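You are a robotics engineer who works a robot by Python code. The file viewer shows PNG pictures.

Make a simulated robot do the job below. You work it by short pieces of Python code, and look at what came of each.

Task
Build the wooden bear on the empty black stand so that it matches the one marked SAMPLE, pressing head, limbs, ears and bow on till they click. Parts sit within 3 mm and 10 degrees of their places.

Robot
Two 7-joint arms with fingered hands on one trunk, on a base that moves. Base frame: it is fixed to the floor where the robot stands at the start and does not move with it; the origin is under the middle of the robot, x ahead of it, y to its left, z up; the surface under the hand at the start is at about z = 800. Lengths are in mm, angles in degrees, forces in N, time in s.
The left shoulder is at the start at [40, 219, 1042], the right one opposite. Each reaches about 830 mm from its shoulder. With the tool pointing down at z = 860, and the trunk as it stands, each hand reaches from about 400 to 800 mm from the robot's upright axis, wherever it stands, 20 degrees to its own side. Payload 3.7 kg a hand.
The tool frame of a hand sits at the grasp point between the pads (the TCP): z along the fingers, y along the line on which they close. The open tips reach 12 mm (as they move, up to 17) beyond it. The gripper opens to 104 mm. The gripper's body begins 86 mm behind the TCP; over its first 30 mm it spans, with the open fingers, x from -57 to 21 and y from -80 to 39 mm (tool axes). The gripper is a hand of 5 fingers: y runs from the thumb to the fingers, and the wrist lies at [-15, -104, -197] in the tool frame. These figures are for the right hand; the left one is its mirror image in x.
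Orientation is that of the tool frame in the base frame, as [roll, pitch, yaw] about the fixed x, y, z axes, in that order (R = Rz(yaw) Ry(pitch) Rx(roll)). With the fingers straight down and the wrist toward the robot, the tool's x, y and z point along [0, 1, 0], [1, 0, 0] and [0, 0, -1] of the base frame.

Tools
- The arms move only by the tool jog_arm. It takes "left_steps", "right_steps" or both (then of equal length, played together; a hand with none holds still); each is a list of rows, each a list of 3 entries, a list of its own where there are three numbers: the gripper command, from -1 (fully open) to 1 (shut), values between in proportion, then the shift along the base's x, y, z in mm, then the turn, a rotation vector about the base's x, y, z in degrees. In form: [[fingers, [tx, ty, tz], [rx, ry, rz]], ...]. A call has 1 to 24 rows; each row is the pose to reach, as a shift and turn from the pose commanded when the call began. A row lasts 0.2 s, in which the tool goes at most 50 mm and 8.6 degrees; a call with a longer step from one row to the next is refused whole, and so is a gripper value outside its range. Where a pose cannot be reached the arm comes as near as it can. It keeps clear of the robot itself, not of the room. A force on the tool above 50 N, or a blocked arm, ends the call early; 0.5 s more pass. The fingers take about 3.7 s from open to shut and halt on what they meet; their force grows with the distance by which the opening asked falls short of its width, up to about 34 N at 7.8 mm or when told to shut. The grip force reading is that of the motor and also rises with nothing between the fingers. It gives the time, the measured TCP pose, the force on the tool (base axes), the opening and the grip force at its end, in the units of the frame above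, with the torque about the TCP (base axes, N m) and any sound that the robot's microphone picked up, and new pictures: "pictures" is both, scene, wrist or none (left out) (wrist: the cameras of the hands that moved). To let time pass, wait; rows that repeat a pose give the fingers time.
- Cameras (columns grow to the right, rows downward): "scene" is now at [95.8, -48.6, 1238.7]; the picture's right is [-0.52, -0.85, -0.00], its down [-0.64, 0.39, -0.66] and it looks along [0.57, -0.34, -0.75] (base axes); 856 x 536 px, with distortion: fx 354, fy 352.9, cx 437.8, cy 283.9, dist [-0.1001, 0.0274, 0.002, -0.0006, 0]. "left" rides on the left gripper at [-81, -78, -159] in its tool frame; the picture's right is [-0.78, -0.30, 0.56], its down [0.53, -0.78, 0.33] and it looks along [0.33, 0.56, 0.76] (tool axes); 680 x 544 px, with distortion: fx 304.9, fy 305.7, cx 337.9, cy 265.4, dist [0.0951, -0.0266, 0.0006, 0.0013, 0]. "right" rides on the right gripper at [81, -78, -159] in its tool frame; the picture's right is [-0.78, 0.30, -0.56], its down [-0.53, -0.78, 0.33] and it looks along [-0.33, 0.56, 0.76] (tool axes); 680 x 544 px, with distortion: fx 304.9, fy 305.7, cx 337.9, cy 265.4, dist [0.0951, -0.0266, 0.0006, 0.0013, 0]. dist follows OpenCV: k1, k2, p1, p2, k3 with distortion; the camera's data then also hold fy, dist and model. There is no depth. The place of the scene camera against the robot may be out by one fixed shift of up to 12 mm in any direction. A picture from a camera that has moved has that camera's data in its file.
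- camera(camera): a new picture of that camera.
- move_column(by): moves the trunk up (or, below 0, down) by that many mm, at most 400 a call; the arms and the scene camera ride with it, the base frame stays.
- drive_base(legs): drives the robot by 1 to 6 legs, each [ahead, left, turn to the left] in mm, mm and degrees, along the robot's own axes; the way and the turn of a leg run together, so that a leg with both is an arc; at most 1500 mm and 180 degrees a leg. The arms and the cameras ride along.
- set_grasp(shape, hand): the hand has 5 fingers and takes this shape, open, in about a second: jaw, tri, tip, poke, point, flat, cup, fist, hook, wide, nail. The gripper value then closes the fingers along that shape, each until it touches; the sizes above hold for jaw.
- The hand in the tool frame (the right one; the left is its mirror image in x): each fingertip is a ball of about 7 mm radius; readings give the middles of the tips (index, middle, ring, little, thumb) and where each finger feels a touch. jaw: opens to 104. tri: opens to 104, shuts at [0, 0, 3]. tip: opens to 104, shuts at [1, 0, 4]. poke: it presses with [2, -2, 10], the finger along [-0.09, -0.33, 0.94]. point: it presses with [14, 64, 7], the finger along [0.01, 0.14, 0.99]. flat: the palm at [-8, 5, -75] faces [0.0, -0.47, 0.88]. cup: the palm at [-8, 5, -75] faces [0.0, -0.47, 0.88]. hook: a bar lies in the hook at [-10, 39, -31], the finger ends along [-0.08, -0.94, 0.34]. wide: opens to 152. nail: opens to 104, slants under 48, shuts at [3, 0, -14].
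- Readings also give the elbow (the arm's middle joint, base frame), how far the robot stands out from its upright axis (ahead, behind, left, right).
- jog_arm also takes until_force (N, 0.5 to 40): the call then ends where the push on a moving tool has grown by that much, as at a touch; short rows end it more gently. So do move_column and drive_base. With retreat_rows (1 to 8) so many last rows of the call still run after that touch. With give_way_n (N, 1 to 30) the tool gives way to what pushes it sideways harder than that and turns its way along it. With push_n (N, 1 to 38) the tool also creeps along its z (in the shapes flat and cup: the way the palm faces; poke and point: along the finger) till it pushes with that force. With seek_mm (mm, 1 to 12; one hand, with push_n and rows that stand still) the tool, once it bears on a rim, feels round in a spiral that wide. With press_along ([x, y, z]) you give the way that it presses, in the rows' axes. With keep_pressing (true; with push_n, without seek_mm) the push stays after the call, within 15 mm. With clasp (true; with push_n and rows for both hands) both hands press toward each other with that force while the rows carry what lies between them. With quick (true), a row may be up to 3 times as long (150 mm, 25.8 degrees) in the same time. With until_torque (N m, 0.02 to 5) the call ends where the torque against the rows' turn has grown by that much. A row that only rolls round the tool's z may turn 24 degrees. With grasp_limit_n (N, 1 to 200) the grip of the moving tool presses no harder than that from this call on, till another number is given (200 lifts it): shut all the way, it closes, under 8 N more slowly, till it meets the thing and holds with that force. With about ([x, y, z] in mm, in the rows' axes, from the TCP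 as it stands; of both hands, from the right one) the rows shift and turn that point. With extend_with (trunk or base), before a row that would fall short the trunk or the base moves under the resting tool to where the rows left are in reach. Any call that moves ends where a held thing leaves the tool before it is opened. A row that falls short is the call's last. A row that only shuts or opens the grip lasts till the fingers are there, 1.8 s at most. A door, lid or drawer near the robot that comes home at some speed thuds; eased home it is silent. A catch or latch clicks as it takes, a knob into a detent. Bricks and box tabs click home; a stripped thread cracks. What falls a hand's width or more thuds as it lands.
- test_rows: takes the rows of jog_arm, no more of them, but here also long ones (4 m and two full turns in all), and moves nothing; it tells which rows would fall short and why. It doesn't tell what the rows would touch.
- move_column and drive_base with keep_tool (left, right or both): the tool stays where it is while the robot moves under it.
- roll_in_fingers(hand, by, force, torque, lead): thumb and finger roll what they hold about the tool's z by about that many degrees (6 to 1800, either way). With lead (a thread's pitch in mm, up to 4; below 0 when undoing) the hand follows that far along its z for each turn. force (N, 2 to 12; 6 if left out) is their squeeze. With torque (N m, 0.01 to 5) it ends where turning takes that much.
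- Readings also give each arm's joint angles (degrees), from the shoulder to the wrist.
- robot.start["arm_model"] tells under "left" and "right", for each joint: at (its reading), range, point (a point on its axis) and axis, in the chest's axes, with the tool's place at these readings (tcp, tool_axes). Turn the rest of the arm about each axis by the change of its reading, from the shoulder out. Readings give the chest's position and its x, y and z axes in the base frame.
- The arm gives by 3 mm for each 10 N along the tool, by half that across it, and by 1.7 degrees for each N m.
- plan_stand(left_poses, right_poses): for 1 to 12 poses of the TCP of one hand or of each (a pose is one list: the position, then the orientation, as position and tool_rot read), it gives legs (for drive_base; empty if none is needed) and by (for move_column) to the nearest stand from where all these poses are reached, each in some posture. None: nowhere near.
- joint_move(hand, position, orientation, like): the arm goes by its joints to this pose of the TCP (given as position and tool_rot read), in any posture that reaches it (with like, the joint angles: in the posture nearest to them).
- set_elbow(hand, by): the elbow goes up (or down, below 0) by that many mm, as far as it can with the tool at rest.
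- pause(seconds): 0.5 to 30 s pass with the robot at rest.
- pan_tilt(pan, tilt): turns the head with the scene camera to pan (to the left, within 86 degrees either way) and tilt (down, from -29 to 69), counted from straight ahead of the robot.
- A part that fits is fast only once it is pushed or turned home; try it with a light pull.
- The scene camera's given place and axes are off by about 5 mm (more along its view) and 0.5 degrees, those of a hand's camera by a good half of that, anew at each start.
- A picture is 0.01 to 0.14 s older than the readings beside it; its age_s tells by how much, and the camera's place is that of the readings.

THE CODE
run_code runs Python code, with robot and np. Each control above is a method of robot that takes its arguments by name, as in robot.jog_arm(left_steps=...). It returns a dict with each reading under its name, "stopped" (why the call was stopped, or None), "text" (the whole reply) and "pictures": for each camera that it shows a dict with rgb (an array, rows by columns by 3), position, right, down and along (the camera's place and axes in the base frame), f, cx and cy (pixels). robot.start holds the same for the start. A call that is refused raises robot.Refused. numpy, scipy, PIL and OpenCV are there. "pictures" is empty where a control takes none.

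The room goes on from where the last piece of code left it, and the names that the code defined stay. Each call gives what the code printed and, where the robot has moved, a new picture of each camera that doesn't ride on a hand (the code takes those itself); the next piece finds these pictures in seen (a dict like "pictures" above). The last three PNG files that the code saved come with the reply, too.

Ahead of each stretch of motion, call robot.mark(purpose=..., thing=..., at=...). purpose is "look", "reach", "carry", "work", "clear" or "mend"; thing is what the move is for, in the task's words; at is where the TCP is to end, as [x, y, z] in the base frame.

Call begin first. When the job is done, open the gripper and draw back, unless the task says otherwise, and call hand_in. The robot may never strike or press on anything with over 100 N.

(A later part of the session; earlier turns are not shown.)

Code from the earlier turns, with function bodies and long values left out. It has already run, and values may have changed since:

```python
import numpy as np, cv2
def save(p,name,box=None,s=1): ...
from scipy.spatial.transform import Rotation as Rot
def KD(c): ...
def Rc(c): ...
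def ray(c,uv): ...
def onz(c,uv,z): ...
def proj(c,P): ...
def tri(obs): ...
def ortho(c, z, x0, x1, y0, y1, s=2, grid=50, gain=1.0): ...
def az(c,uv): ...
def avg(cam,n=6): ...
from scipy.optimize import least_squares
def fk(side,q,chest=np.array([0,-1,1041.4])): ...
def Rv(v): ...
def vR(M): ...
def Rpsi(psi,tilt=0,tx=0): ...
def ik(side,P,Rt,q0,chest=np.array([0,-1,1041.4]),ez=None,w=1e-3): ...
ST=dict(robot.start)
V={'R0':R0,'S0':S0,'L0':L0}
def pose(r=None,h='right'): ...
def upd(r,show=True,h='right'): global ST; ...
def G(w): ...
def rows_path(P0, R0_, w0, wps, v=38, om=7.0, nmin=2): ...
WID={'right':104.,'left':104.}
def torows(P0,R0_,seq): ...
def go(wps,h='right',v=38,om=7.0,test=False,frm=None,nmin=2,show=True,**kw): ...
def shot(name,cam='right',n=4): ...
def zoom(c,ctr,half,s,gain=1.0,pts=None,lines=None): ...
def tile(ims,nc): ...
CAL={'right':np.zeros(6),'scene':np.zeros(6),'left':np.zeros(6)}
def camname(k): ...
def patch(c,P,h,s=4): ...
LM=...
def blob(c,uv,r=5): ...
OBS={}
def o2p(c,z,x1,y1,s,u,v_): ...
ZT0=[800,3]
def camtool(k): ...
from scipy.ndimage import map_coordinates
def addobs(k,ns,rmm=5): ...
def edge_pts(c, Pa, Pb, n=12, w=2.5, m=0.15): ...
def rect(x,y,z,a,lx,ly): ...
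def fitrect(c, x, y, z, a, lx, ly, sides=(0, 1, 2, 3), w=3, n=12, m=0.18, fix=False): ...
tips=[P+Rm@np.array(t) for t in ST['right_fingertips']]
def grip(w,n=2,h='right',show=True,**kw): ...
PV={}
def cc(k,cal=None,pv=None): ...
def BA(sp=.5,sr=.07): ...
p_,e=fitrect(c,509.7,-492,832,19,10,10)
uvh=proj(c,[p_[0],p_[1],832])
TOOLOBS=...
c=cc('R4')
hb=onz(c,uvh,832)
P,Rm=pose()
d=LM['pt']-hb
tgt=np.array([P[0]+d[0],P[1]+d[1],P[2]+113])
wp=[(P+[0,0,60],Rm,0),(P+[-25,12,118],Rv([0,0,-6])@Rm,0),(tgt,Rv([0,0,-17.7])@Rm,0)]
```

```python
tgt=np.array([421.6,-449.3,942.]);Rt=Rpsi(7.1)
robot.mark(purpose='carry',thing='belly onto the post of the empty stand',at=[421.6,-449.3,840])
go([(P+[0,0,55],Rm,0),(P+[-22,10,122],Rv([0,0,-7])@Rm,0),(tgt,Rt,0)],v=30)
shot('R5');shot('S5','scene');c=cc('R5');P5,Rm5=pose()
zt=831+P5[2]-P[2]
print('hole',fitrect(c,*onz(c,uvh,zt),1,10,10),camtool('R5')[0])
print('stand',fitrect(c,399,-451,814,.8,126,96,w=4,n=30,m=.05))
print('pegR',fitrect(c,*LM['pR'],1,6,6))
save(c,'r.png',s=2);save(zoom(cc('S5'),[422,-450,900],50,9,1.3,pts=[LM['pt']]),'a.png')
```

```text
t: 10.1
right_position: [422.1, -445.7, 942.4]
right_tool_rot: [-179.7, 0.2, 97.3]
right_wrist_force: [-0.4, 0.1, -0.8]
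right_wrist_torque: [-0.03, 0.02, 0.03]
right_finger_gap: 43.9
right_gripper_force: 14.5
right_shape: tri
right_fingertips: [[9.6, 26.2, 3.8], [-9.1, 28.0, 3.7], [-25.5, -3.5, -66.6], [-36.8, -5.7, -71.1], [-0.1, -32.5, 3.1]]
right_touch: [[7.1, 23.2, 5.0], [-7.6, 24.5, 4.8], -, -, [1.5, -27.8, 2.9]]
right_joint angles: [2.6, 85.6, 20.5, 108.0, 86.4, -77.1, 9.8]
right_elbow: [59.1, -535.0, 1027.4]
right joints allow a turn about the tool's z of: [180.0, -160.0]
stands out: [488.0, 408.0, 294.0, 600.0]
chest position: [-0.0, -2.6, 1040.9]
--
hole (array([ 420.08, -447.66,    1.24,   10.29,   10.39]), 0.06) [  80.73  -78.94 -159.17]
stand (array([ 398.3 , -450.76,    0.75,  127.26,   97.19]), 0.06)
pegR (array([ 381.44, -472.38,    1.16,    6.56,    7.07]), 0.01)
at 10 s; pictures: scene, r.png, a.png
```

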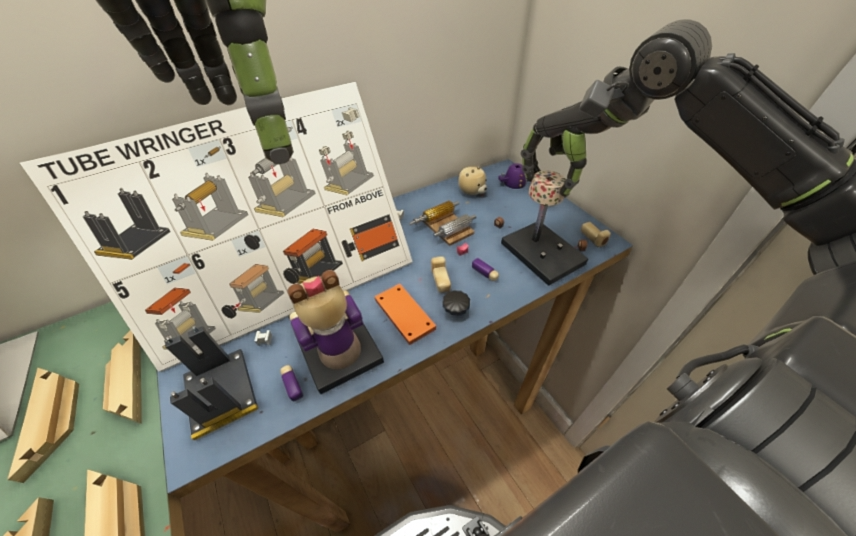

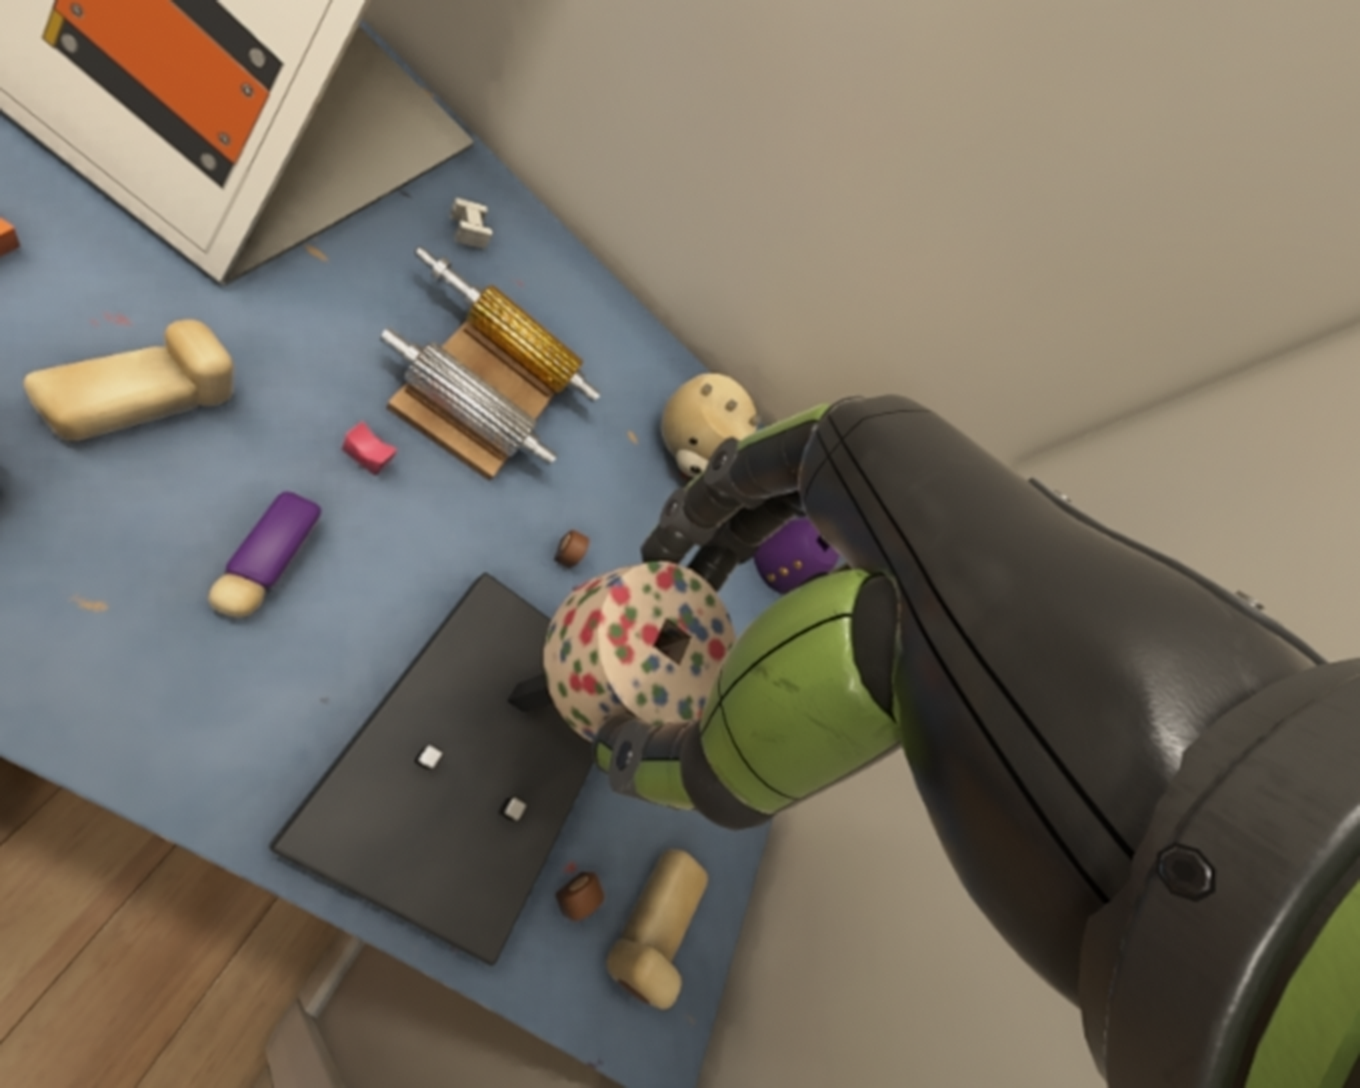

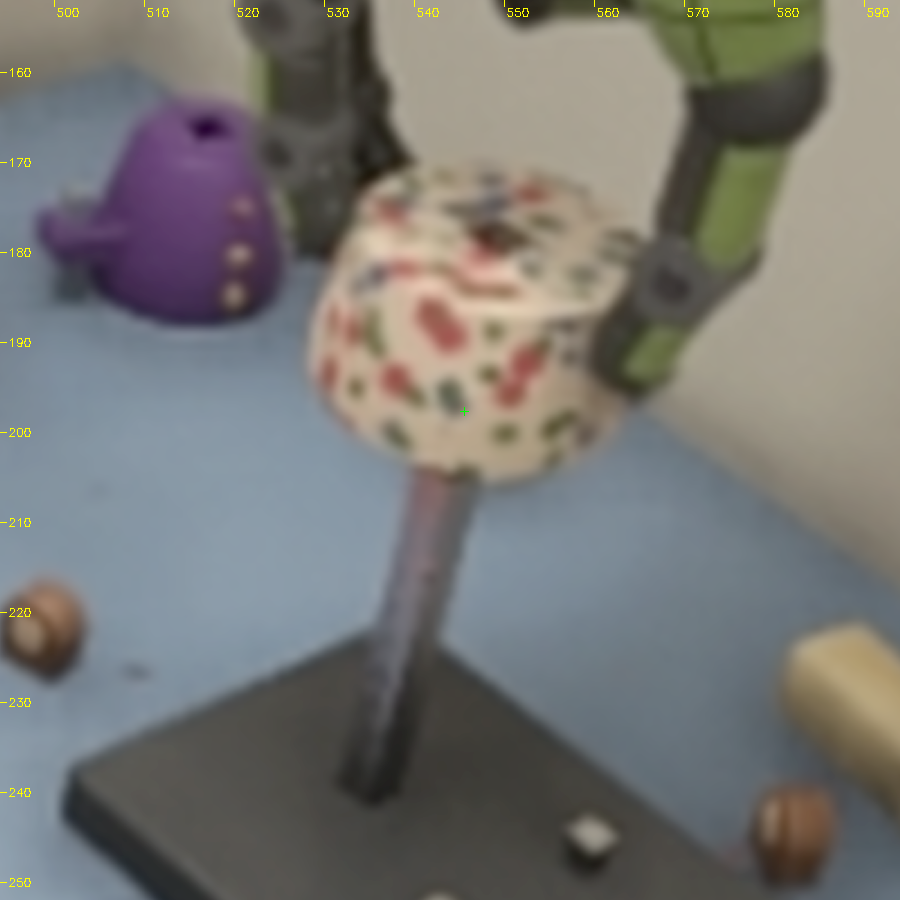

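```python
print(tri([(cc('R5'),uvh),(cc('S5'),(549.3,178.3))]))
def rel(rows,w=None,h='right',show=True,**kw):
    w=WID[h] if w is None else w
    st=[[G(w if len(r)<7 else r[6]),[float(a) for a in r[:3]],[float(a) for a in (r[3:6] if len(r)>=6 else (0,0,0))]] for r in rows]
    r=upd(robot.jog_arm(**{h+'_steps':st},**kw),show,h);WID[h]=w if len(rows[-1])<7 else rows[-1][6]
    if r['stopped']: print('STOPPED',r['stopped'])
    return r
dx,dy=1.5,-2.7
rel([[dx,dy,-1],[dx,dy,-4]]+[[dx,dy,-z] for z in range(8,46,4)],until_force=4)
shot('R6');c=cc('R6');save(zoom(c,(325,330),90,5,1.3,pts=[LM['pt']]),'r.png')
zt=831+c['position'][2]-cc('R4')['position'][2];print(onz(c,uvh,zt))
```

```text
(array([ 421.78, -448.35,  946.51]), [0.33, 0.33])
t: 12.8
right_position: [422.6, -449.9, 898.8]
right_tool_rot: [-179.7, 0.2, 97.6]
right_wrist_force: [1.4, 1.2, 0.9]
right_wrist_torque: [0.04, -0.02, 0.02]
right_finger_gap: 43.3
right_gripper_force: 15.2
right_shape: tri
right_fingertips: [[9.6, 26.2, 3.8], [-9.1, 28.0, 3.7], [-25.5, -3.5, -66.6], [-36.8, -5.7, -71.1], [0.8, -33.4, 3.0]]
right_touch: [[7.1, 24.7, 4.8], [-7.6, 24.3, 5.0], -, -, [1.2, -28.3, 3.5]]
right_joint angles: [0.8, 76.9, 21.1, 109.5, 79.0, -78.4, 7.6]
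right_elbow: [59.9, -529.6, 978.6]
right joints allow a turn about the tool's z of: [180.0, -100.0]
stands out: [489.0, 408.0, 294.0, 597.0]
chest position: [1.3, -1.5, 1042.2]
--
[ 422.06 -451.7   903.78]
at 13 s; pictures: scene, r.png
```

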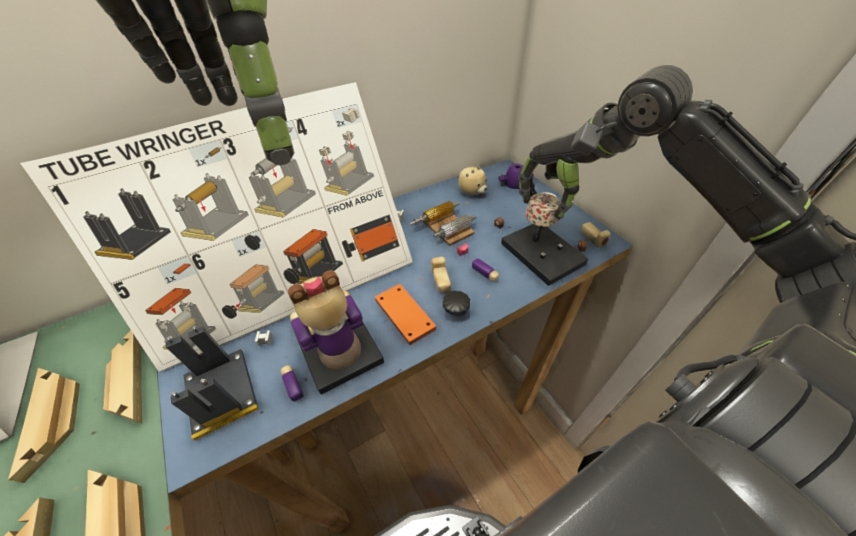

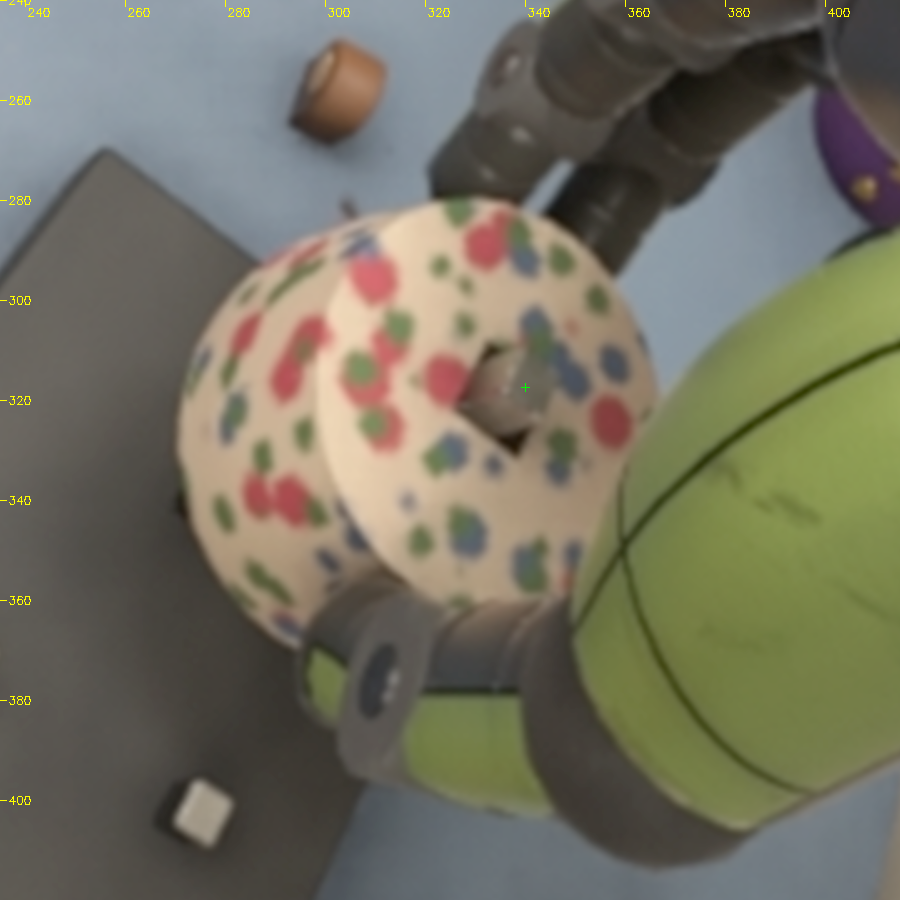

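```python
rel([[0.2,min(.8,z*.05),-z] for z in list(range(5,56,5))+[57,59,61,63]],until_force=4)
shot('R7');c=cc('R7');save(zoom(c,(325,330),110,4,1.3,pts=[LM['pt']]),'r.png')
zt=831+c['position'][2]-cc('R4')['position'][2];print(onz(c,uvh,zt))
```

```text
t: 16.2
right_position: [422.4, -449.9, 842.0]
right_tool_rot: [-179.7, 0.2, 97.6]
right_wrist_force: [2.4, 0.8, 1.0]
right_wrist_torque: [0.01, -0.06, 0.0]
right_finger_gap: 43.0
right_gripper_force: 14.7
right_shape: tri
right_fingertips: [[9.6, 26.2, 3.8], [-9.1, 28.0, 3.7], [-25.5, -3.5, -66.6], [-36.8, -5.7, -71.1], [0.8, -33.4, 3.0]]
right_touch: [[6.6, 24.4, 5.0], [-6.6, 24.7, 4.8], -, -, [0.9, -27.9, 3.8]]
right_joint angles: [-4.6, 69.8, 21.4, 110.5, 72.1, -75.1, 5.3]
right_elbow: [48.5, -519.9, 938.7]
right joints allow a turn about the tool's z of: [80.0, -170.0]
stands out: [488.0, 408.0, 294.0, 589.0]
chest position: [1.2, -1.4, 1042.2]
stopped in row 15 (right hand): the force on the tool changed by as much as was asked; the commanded pose now lies on the row's line, as far along as the tool got
--
STOPPED stopped in row 15 (right hand): the force on the tool changed by as much as was asked; the commanded pose now lies on the row's line, as far along as the tool got
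[ 420.64 -450.73  848.88]
at 16 s; pictures: scene, r.png
```

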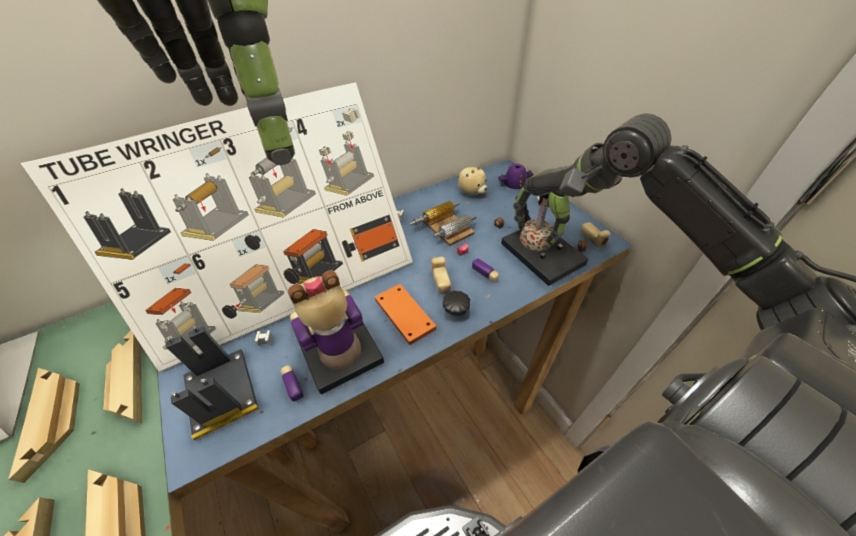

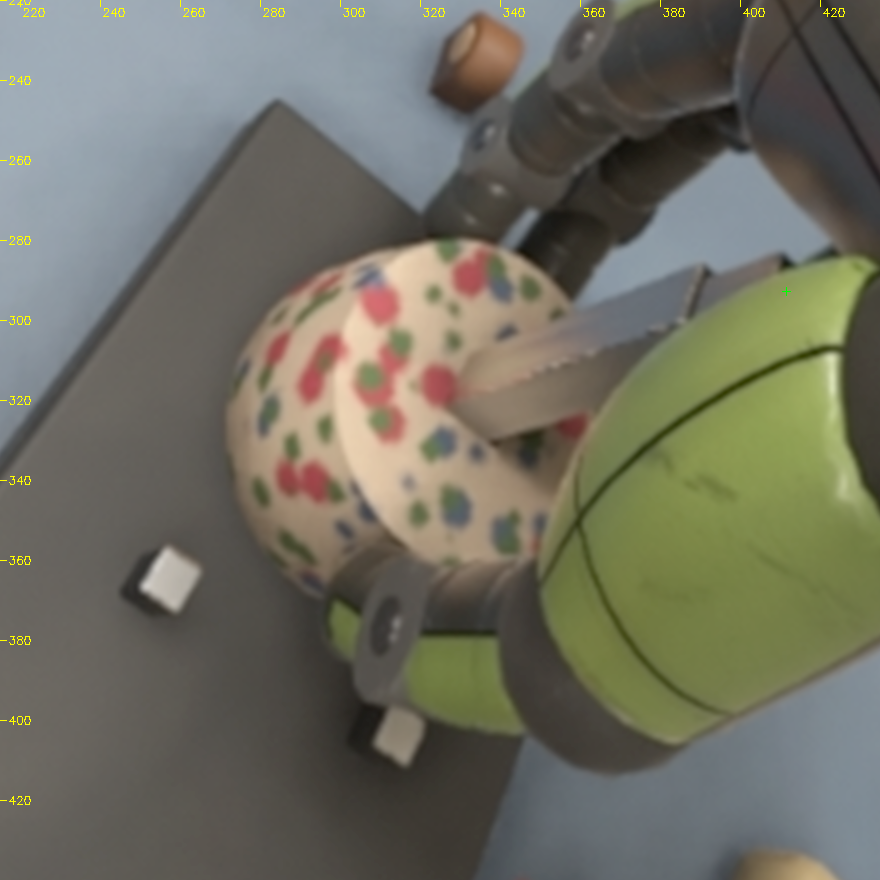

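```python
for k in ('R5','R6','R7'): addobs(k,['a','b','h'] if k!='R7' else ['b','h'])
addobs('R5',['e','f'])
LM['pL']=LM['pR']+[-.6,42,0]
for k in('R1','R5','R6','R7'):
    c=cc(k)
    for n in(['pL','pR'] if k!='R7' else ['pL']):
        p_,e=fitrect(c,*LM[n],1,6,6,w=3);print(k,n,p_,e);OBS[(k,n)]=proj(c,[p_[0],p_[1],LM[n][2]])
for key in [x for x in OBS if x[1] in('s0','s1')]: del OBS[key]
BA();print({n:LM[n] for n in('bh','pt','pR','pL')})
save(tile([zoom(cc(k),[610,-555,820],h,int(280/h),1.6) for k,h in(('R0',20),('R1',35),('R5',28),('S7' if 'S7' in V else 'S1',20),('R6',28),('R2',40))],3),'a.png')
```

```text
no blob b
no blob h
R1 pL [ 380.88 -430.23    0.2     6.2     6.53] 0.02
R1 pR [ 381.43 -472.64   -0.03    6.46    6.83] 0.01
R5 pL [ 380.82 -430.18    1.58    6.46    6.59] 0.01
R5 pR [ 381.44 -472.38    1.16    6.56    7.07] 0.01
R6 pL [ 381.79 -430.84    1.4     6.37    6.63] 0.01
R6 pR [ 382.37 -473.17    1.62    6.61    7.01] 0.01
R7 pL [ 380.91 -430.43    0.81    6.43    6.52] 0.04
right [ 1.15  2.54  3.92  0.3  -0.27 -0.04] +- [0.76 0.8  1.42 0.11 0.11 0.15]
scene [-6.81 -5.36 -7.77  0.17 -0.19 -0.32] +- [2.4  2.06 2.08 0.18 0.21 0.19]
left [ 0.38 -0.68 -0.83  0.1  -0.11  0.08] +- [1.43 1.38 1.68 0.16 0.17 0.16]
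table 798.9759771442918 1.3451507728167655 rms 0.37944590664057004
{'bh': array([ 508.63, -492.04,  829.01]), 'pt': array([ 421.69, -450.44,  908.4 ]), 'pR': array([ 381.49, -472.37,  823.46]), 'pL': array([ 380.81, -429.83,  824.36])}
at 16 s; pictures: a.png
```

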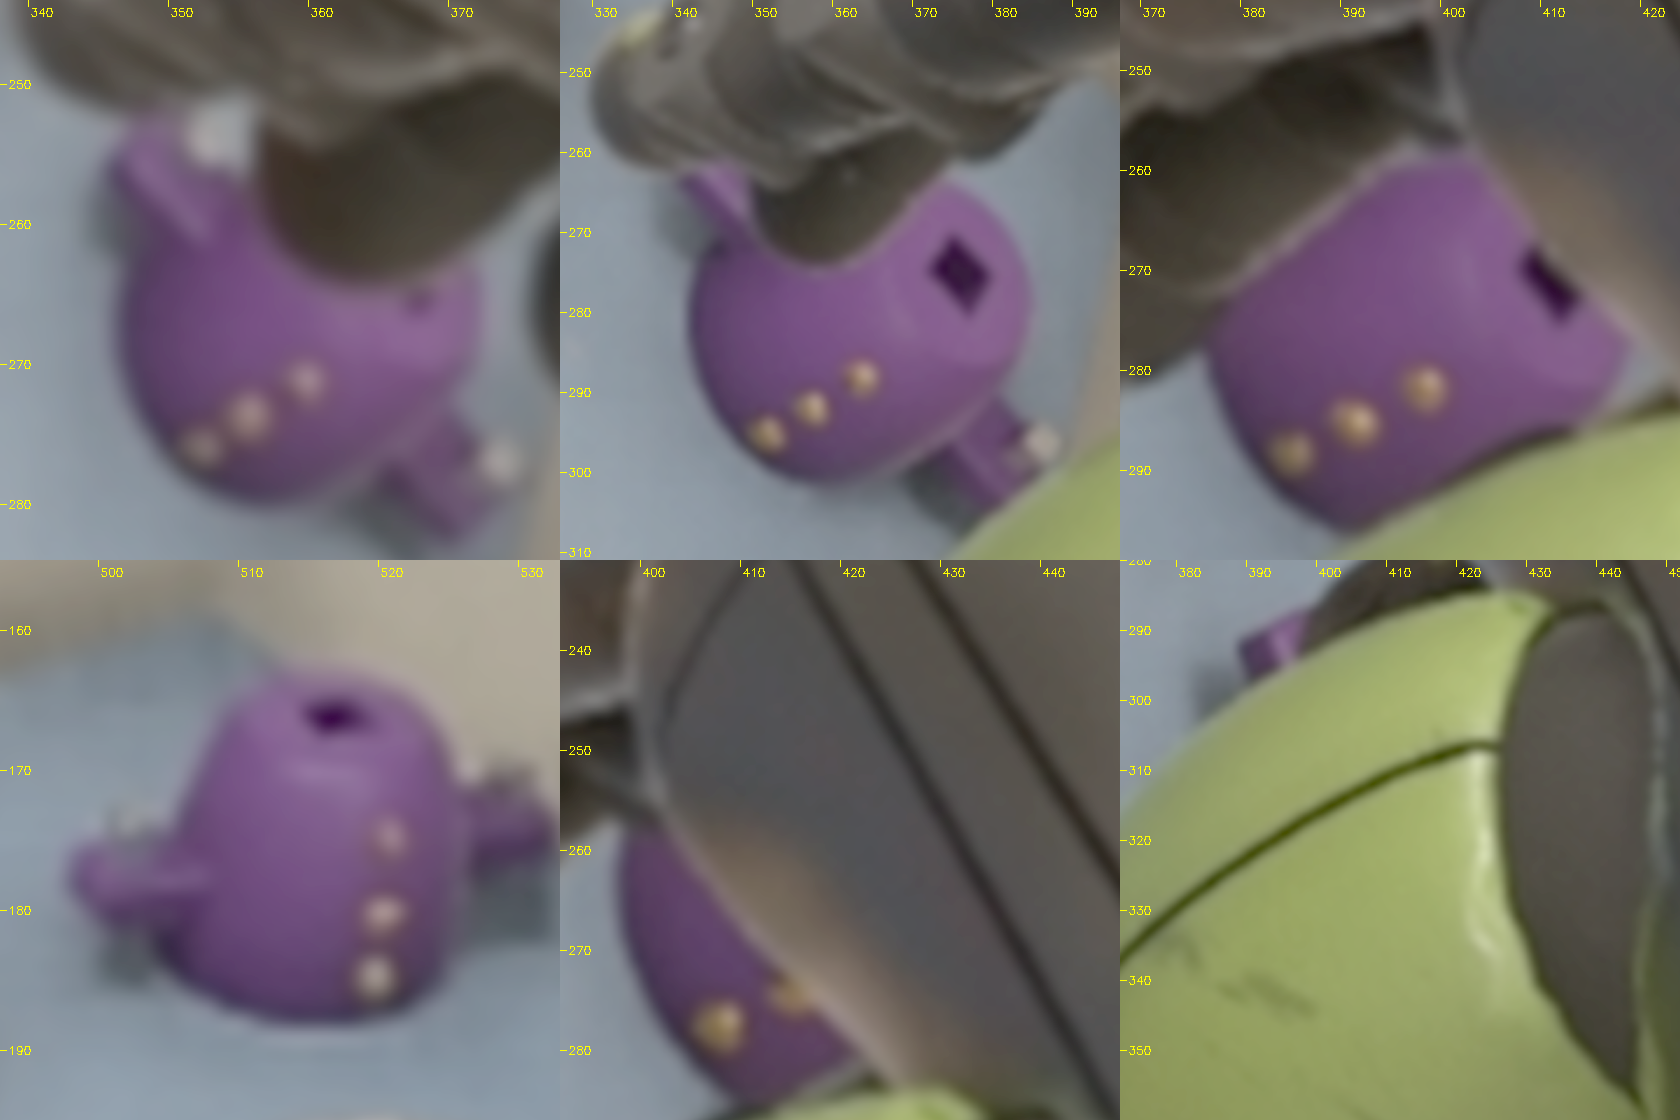

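```python
def T3(**kw): return tri([(cc(k),v_) for k,v_ in kw.items()])
print('hole',T3(R1=(376,275.3),S1=(517,166.1)))
print('b1',T3(R0=(360,271.2),R1=(363.8,288.2),R5=(398.8,281.8),S1=(521,174.7)))
print('b2',T3(R0=(355.8,273.6),R1=(357.7,292),R5=(391.6,285),S1=(520.4,180.1)))
print('b3',T3(R0=(352.5,275.8),R1=(352,295.3),R5=(385.3,288.2),S1=(519.8,184.7)))
print('pegR',T3(R0=(373.5,277),R1=(386.2,296.2),S1=(529.8,170.2)))
print('pegL',T3(R0=(353.3,254),S1=(502.3,173.8)))
def ring(x,y,z,r,n=48): a=np.linspace(0,2*np.pi,n);return np.c_[x+r*np.cos(a),y+r*np.sin(a),np.full(n,z)]
h_=T3(R1=(376,275.3),S1=(517,166.1))[0]
ln=[ring(h_[0],h_[1],799.5,24),ring(h_[0],h_[1],h_[2],15.5),ring(h_[0],h_[1],818,22)]
save(tile([zoom(cc(k),[610,-555,820],h,int(280/h),1.6,lines=ln) for k,h in(('R1',35),('S1',20))]+[ortho(cc('R1'),817,555,665,-610,-500,5,10,1.6),ortho(cc('R0'),817,555,665,-610,-500,5,10,1.6)],2),'a.png')
# wall corner line and table edges with the refined cameras
az_=[az(cc('S0'),(524,60)),az(cc('R0'),(575,150)),az(cc('R1'),(600,158)),az(cc('R2'),(660,289.5)),az(cc('R5'),(600,191.5))]
A=sum(np.eye(2)-np.outer(d,d) for o,d in az_);b=sum((np.eye(2)-np.outer(d,d))@o for o,d in az_);print('corner',np.linalg.solve(A,b),[ (o+d*(720-o[0])/d[0]).round() for o,d in az_])
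```

```text
hole (array([ 611.77, -565.62,  837.34]), [0.04, 0.04])
b1 (array([ 589.1 , -558.41,  829.92]), [0.58, 0.4, 0.18, 0.77])
b2 (array([ 587.64, -558.21,  817.08]), [0.43, 0.24, 0.47, 0.77])
b3 (array([ 586.28, -558.19,  805.52]), [0.49, 0.37, 0.33, 0.31])
pegR (array([ 605.27, -601.21,  820.15]), [0.72, 0.59, 0.93])
pegL (array([ 624.1 , -535.65,  820.68]), [0.4, 0.4])
corner [ 701.48 -623.98] [array([ 720., -644.]), array([ 720., -635.]), array([ 720., -636.]), array([ 720., -638.]), array([ 720., -636.])]
at 16 s; pictures: a.png
```

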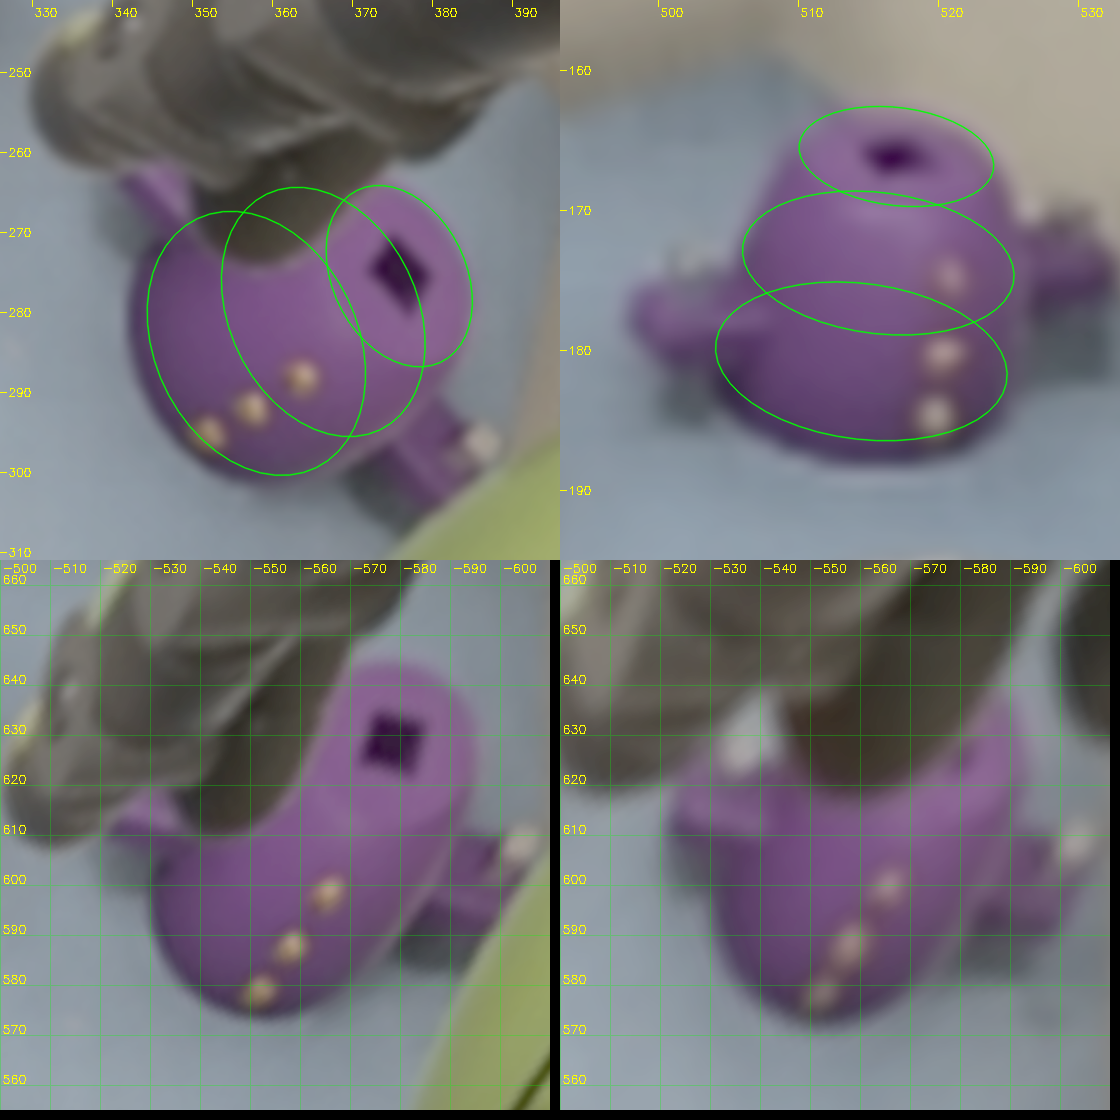

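```python
P,Rm=pose()
robot.mark(purpose='clear',thing='belly on the post',at=[422,-450,930])
grip(66,1,show=False)
shot('R8')
Rg=Rpsi(-15,-10)
wp=[(P+[0,0,50],Rm,66),(P+[6,-3,92],Rm,66),([560,-535,915],Rpsi(-11,-8),66),([609,-562,866],Rg,66)]
go(wp,test=True)
robot.mark(purpose='reach',thing='purple chest of the bear',at=[610,-563,819])
go(wp)
shot('R9');shot('S9','scene');c=cc('R9');save(c,'r.png',s=2);print(camtool('R9')[0])
save(tile([ortho(c,839,555,665,-620,-510,6,10,1.6),ortho(cc('R1'),839,555,665,-620,-510,6,10,1.6)],2),'a.png')
```

```text
10 rows; every row is in reach
right fingertips at the last pose, as now bent (base frame): [[651.0, -564.0, 859.0], [647.0, -582.0, 863.0], [599.0, -574.0, 925.0], [595.0, -583.0, 934.0], [571.0, -551.0, 862.0]]
t: 20.2
right_position: [611.0, -562.4, 864.7]
right_tool_rot: [180.0, 10.1, 74.9]
right_wrist_force: [0.3, 0.4, 0.2]
right_wrist_torque: [-0.01, 0.0, 0.01]
right_finger_gap: 68.8
right_gripper_force: 0.1
right_shape: tri
right_fingertips: [[9.1, 39.4, 4.5], [-9.5, 40.7, 4.0], [-25.2, -6.8, -55.4], [-36.6, -9.2, -61.8], [0.0, -41.1, 2.9]]
right_joint angles: [-59.1, 131.9, 26.7, 55.9, 111.7, -37.1, 13.0]
right_elbow: [237.7, -447.3, 1139.3]
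right joints allow a turn about the tool's z of: [50.0, -20.0]
stands out: [679.0, 407.0, 294.0, 614.0]
chest position: [0.6, -2.3, 1041.1]
--
[  81.89  -80.18 -159.94]
at 20 s; pictures: scene, r.png, a.png
```

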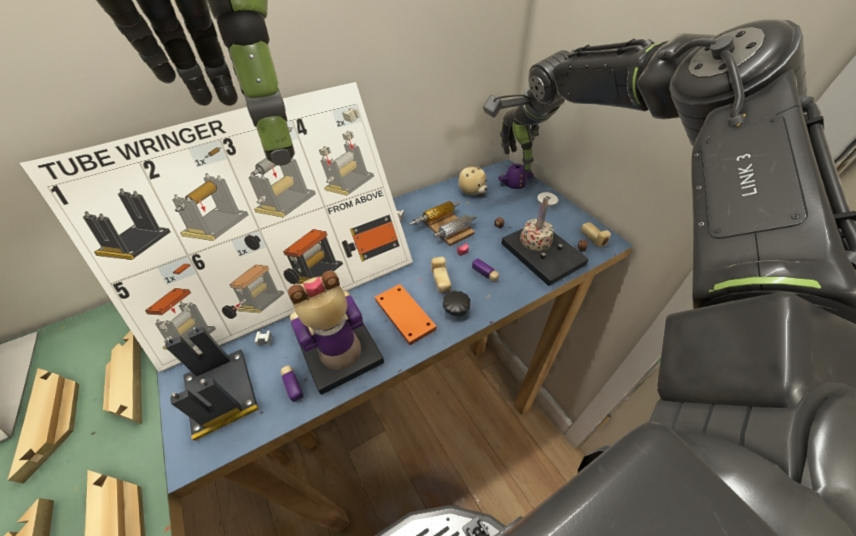

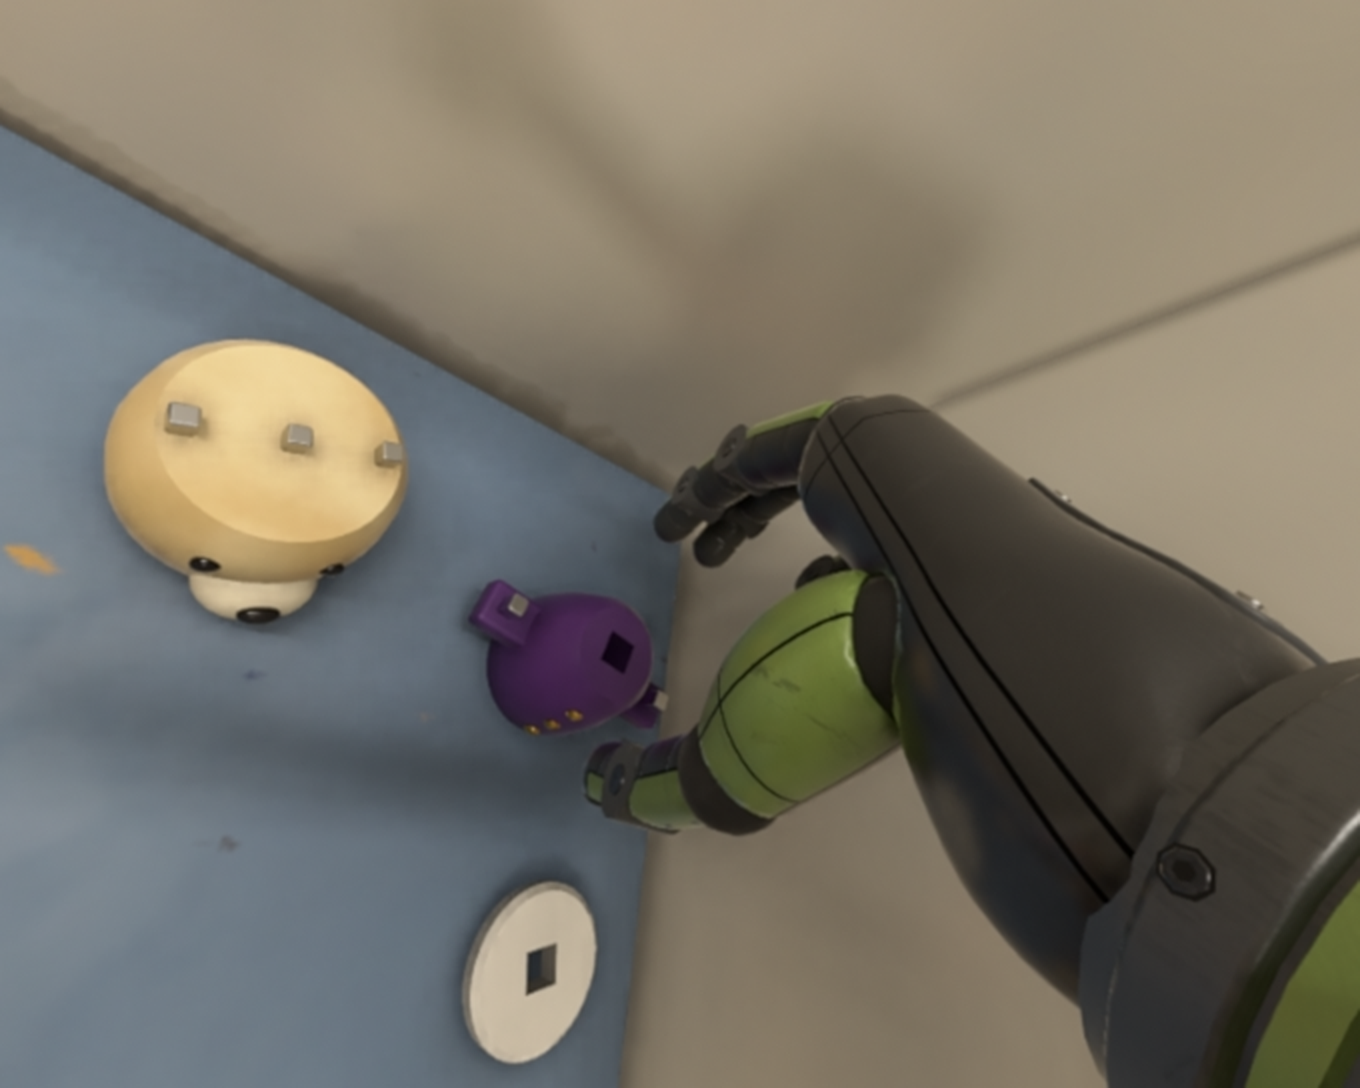

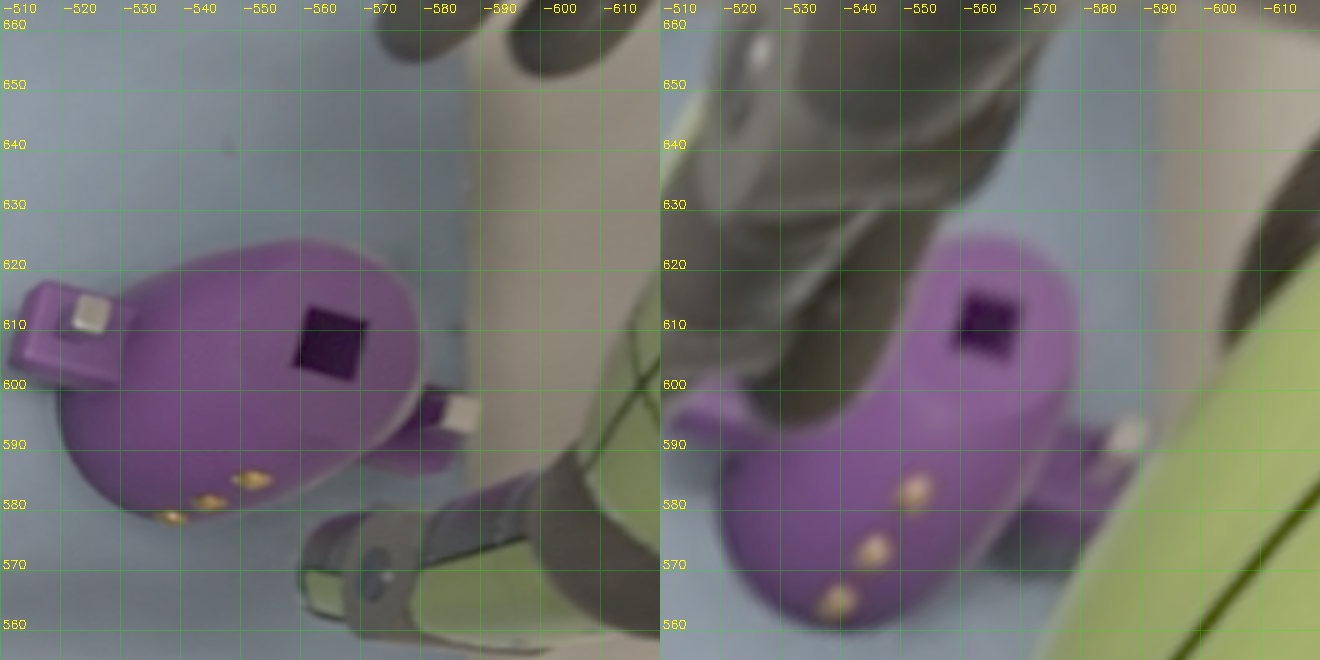

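```python
OBS[('R9','a')]=blob(V['R9'],np.array([15.7,279.5]),14);OBS[('R9','c')]=blob(V['R9'],np.array([127,337.3]),8)
for n,d in {'cb1':dict(R0=(360,271.2),R1=(363.8,288.2),R5=(398.8,281.8),S1=(521,174.7),R9=(286.7,357.5)),'cb2':dict(R0=(355.8,273.6),R1=(357.7,292),R5=(391.6,285),S1=(520.4,180.1),R9=(275.8,361.8)),'ch':dict(R1=(376,275.3),S1=(517,166.1)),'cpR':dict(R0=(373.5,277),R1=(386.2,296.2)),'cpL':dict(R0=(353.3,254))}.items():
    for k,uv in d.items(): OBS[(k,n)]=np.array(uv)
c=cc('R9')
for n,xy,sz in(('ch',(607.8,-565),10),('cpL',(612.7,-525.2),5.5),('cpR',(596,-587),5.5),('col',(521,-575),10)):
    z=839 if n!='col' else 805
    if n=='col': xy=onz(c,(270.5,484.5),z)[:2]
    p_,e=fitrect(c,*xy,z,-14 if n!='col' else 12,sz,sz);print(n,p_,e);OBS[('R9',n)]=proj(c,[p_[0],p_[1],z])
for n,a,b in(('hp0',(91,207),(305.8,202.9)),('hp1',(149.6,217.6),(320.4,209.4)),('hp2',(196,226),(333.7,215.3))):
    OBS[('R9',n)]=np.array(a);OBS[('R1',n)]=np.array(b)
def retri(ns):
    for n in ns: LM[n]=tri([(cc(k),uv) for (k,m),uv in OBS.items() if m==n])[0]
nn=['cb1','cb2','ch','cpL','cpR','col','hp0','hp1','hp2'];retri(nn);BA()
for n in nn+['pt','pL','pR','bh']: print(n,LM[n])
print(PV['R9'])
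save(tile([zoom(cc('R9'),(140,235),80,5,1,pts=[LM[n] for n in nn]),zoom(cc('R1'),(310,222),40,10,1,pts=[LM[n] for n in nn])],2),'a.png')
```

```text
ch [ 607.68 -565.12  -14.75   10.58   10.63] 0.01
cpL [ 612.68 -525.31  -14.98    5.63    5.37] 0.01
cpR [ 595.96 -587.08  -14.07    5.65    5.36] 0.01
col [ 514.56 -579.66   12.02   10.71   10.55] 0.01
right [ 0.73  1.8   3.67  0.34 -0.3  -0.16] +- [0.7  0.7  1.04 0.09 0.09 0.13]
scene [-8.32 -4.72 -7.34  0.03 -0.27 -0.43] +- [2.17 1.82 1.87 0.15 0.18 0.17]
left [ 0.3  -0.9  -0.53  0.04 -0.08 -0.03] +- [1.37 1.35 1.57 0.15 0.16 0.15]
table 799.9968373035134 1.071952709799854 rms 0.4425099737330239
  res R1 hp2 [0.66 0.56]
cb1 [ 586.99 -556.23  832.31]
cb2 [ 584.59 -555.64  820.98]
ch [ 608.14 -562.7   841.45]
cpL [ 616.91 -529.9   829.17]
cpR [ 599.15 -595.34  828.75]
col [ 516.84 -575.88  809.3 ]
hp0 [ 626.25 -437.17  852.9 ]
hp1 [ 631.74 -456.28  852.81]
hp2 [ 637.18 -475.16  852.69]
pt [ 421.44 -449.51  909.26]
pL [ 380.73 -428.8   825.44]
pR [ 381.34 -471.2   824.55]
bh [ 507.92 -491.07  830.13]
[ 0.62 -0.17 -0.31 -0.03 -0.03  0.03]
at 20 s; pictures: a.png
```

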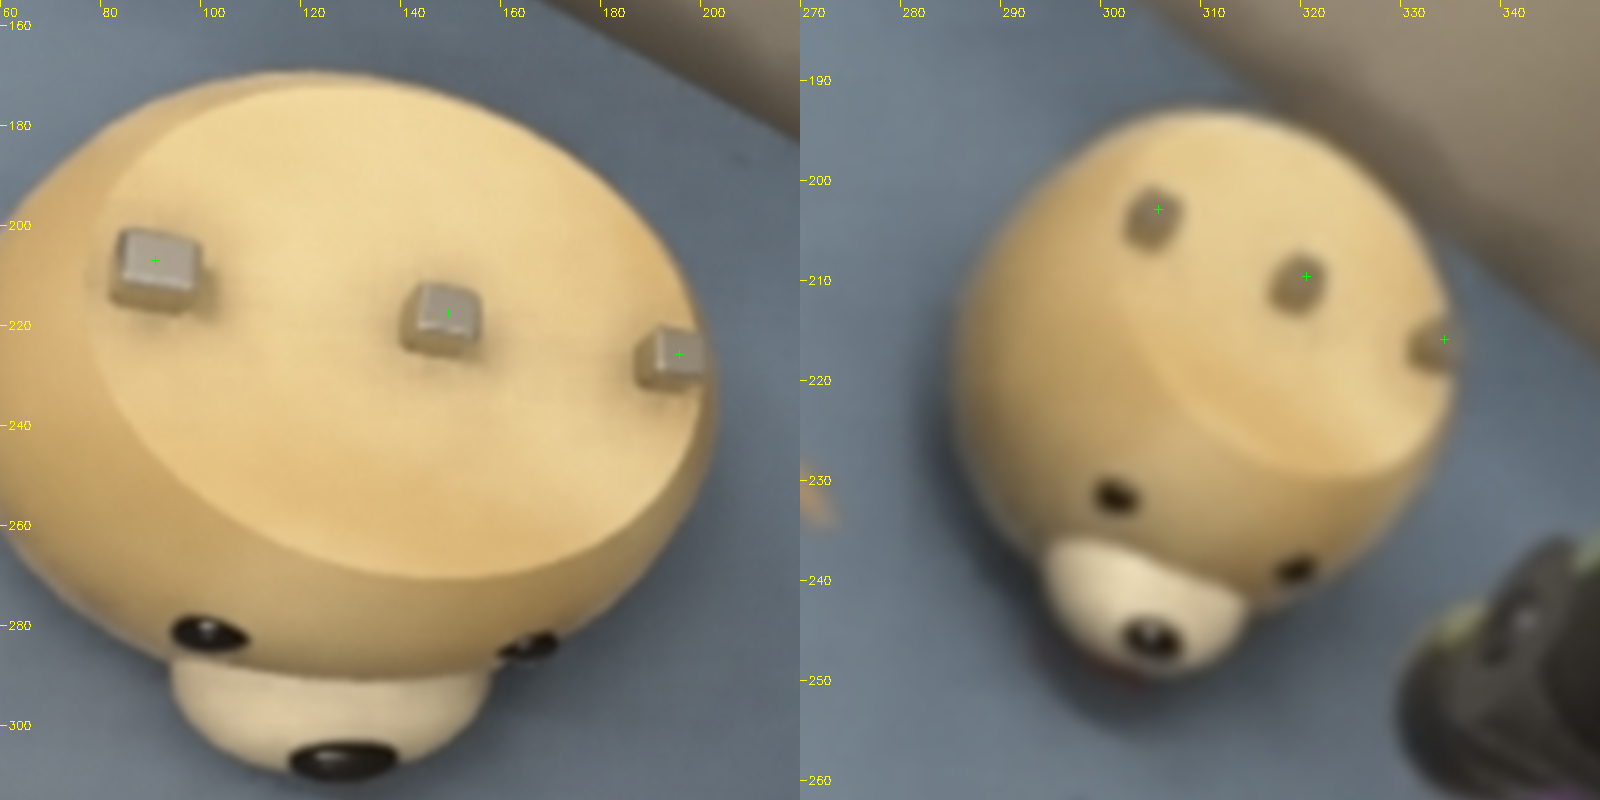

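```python
CT=np.array([82,-79,-159.6]);RCT=Rot.from_matrix([camtool(k)[1] for k in V if k[0]=='R' and 'st' in V[k]]).mean().as_matrix()
def tp(k):
    c=V[k];d=PV.get(k,np.zeros(6));Rm=Rv(d[3:])@Rc(c).T@RCT;return c['position']+d[:3]-Rm@CT,Rm
print(tp('R9')[0])
P,Rm=pose()
go([(P+[-.5,-.2,-45.5],Rm,62)],v=22,show=False)
shot('R10')
grip(0,1,grasp_limit_n=14)
shot('R11')
save(tile([zoom(cc('R10'),(335,325),90,4,1.5),zoom(cc('R11'),(335,325),90,4,1.5)],2),'r.png')
for k in('R9','R10','R11'): print(k,fitrect(cc(k),*LM['ch'],-15,10.4,10.4,w=4),fitrect(cc(k),*LM['cpL'],-15,6,6,w=4),tp(k)[0])
```

```text
[ 610.48 -562.51  864.92]
t: 23.2
right_position: [610.0, -562.4, 817.3]
right_tool_rot: [180.0, 10.1, 74.9]
right_wrist_force: [0.2, -0.2, -0.3]
right_mean force: [-0.08, -0.09, -0.03]
right_wrist_torque: [-0.03, -0.01, -0.01]
right_finger_gap: 40.1
right_gripper_force: 14.0
right_shape: tri
right_fingertips: [[9.7, 26.0, 4.1], [-8.3, 25.8, 3.8], [-24.9, -6.9, -59.2], [-37.1, -8.6, -66.1], [0.3, -30.9, 2.6]]
right_touch: [[8.0, 21.4, 5.4], [-8.3, 20.8, 4.1], -, -, [-0.8, -26.2, 4.4]]
right_joint angles: [-64.8, 132.1, 26.6, 55.7, 110.7, -31.8, 15.5]
right_elbow: [246.8, -447.4, 1120.0]
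right joints allow a turn about the tool's z of: [40.0, 0.0]
stands out: [672.0, 407.0, 294.0, 613.0]
chest position: [0.7, -2.4, 1041.1]
--
R9 (array([ 608.12, -562.74,  -14.8 ,   10.44,   10.46]), 0.01) (array([ 616.89, -529.82,  -15.07,    5.96,    5.66]), 0.01) [ 610.48 -562.51  864.92]
R10 (array([ 607.12, -563.17,  -16.9 ,   10.66,    9.86]), 0.06) (array([ 615.9 , -530.31,  -17.09,    5.75,    5.65]), 0.07) [ 609.92 -562.64  818.66]
R11 (array([ 608.6 , -563.83,  -15.13,   10.61,   10.35]), 0.05) (array([ 616.56, -530.51,  -13.85,    5.52,    5.7 ]), 0.04) [ 609.77 -562.77  818.77]
at 23 s; pictures: scene, r.png
```

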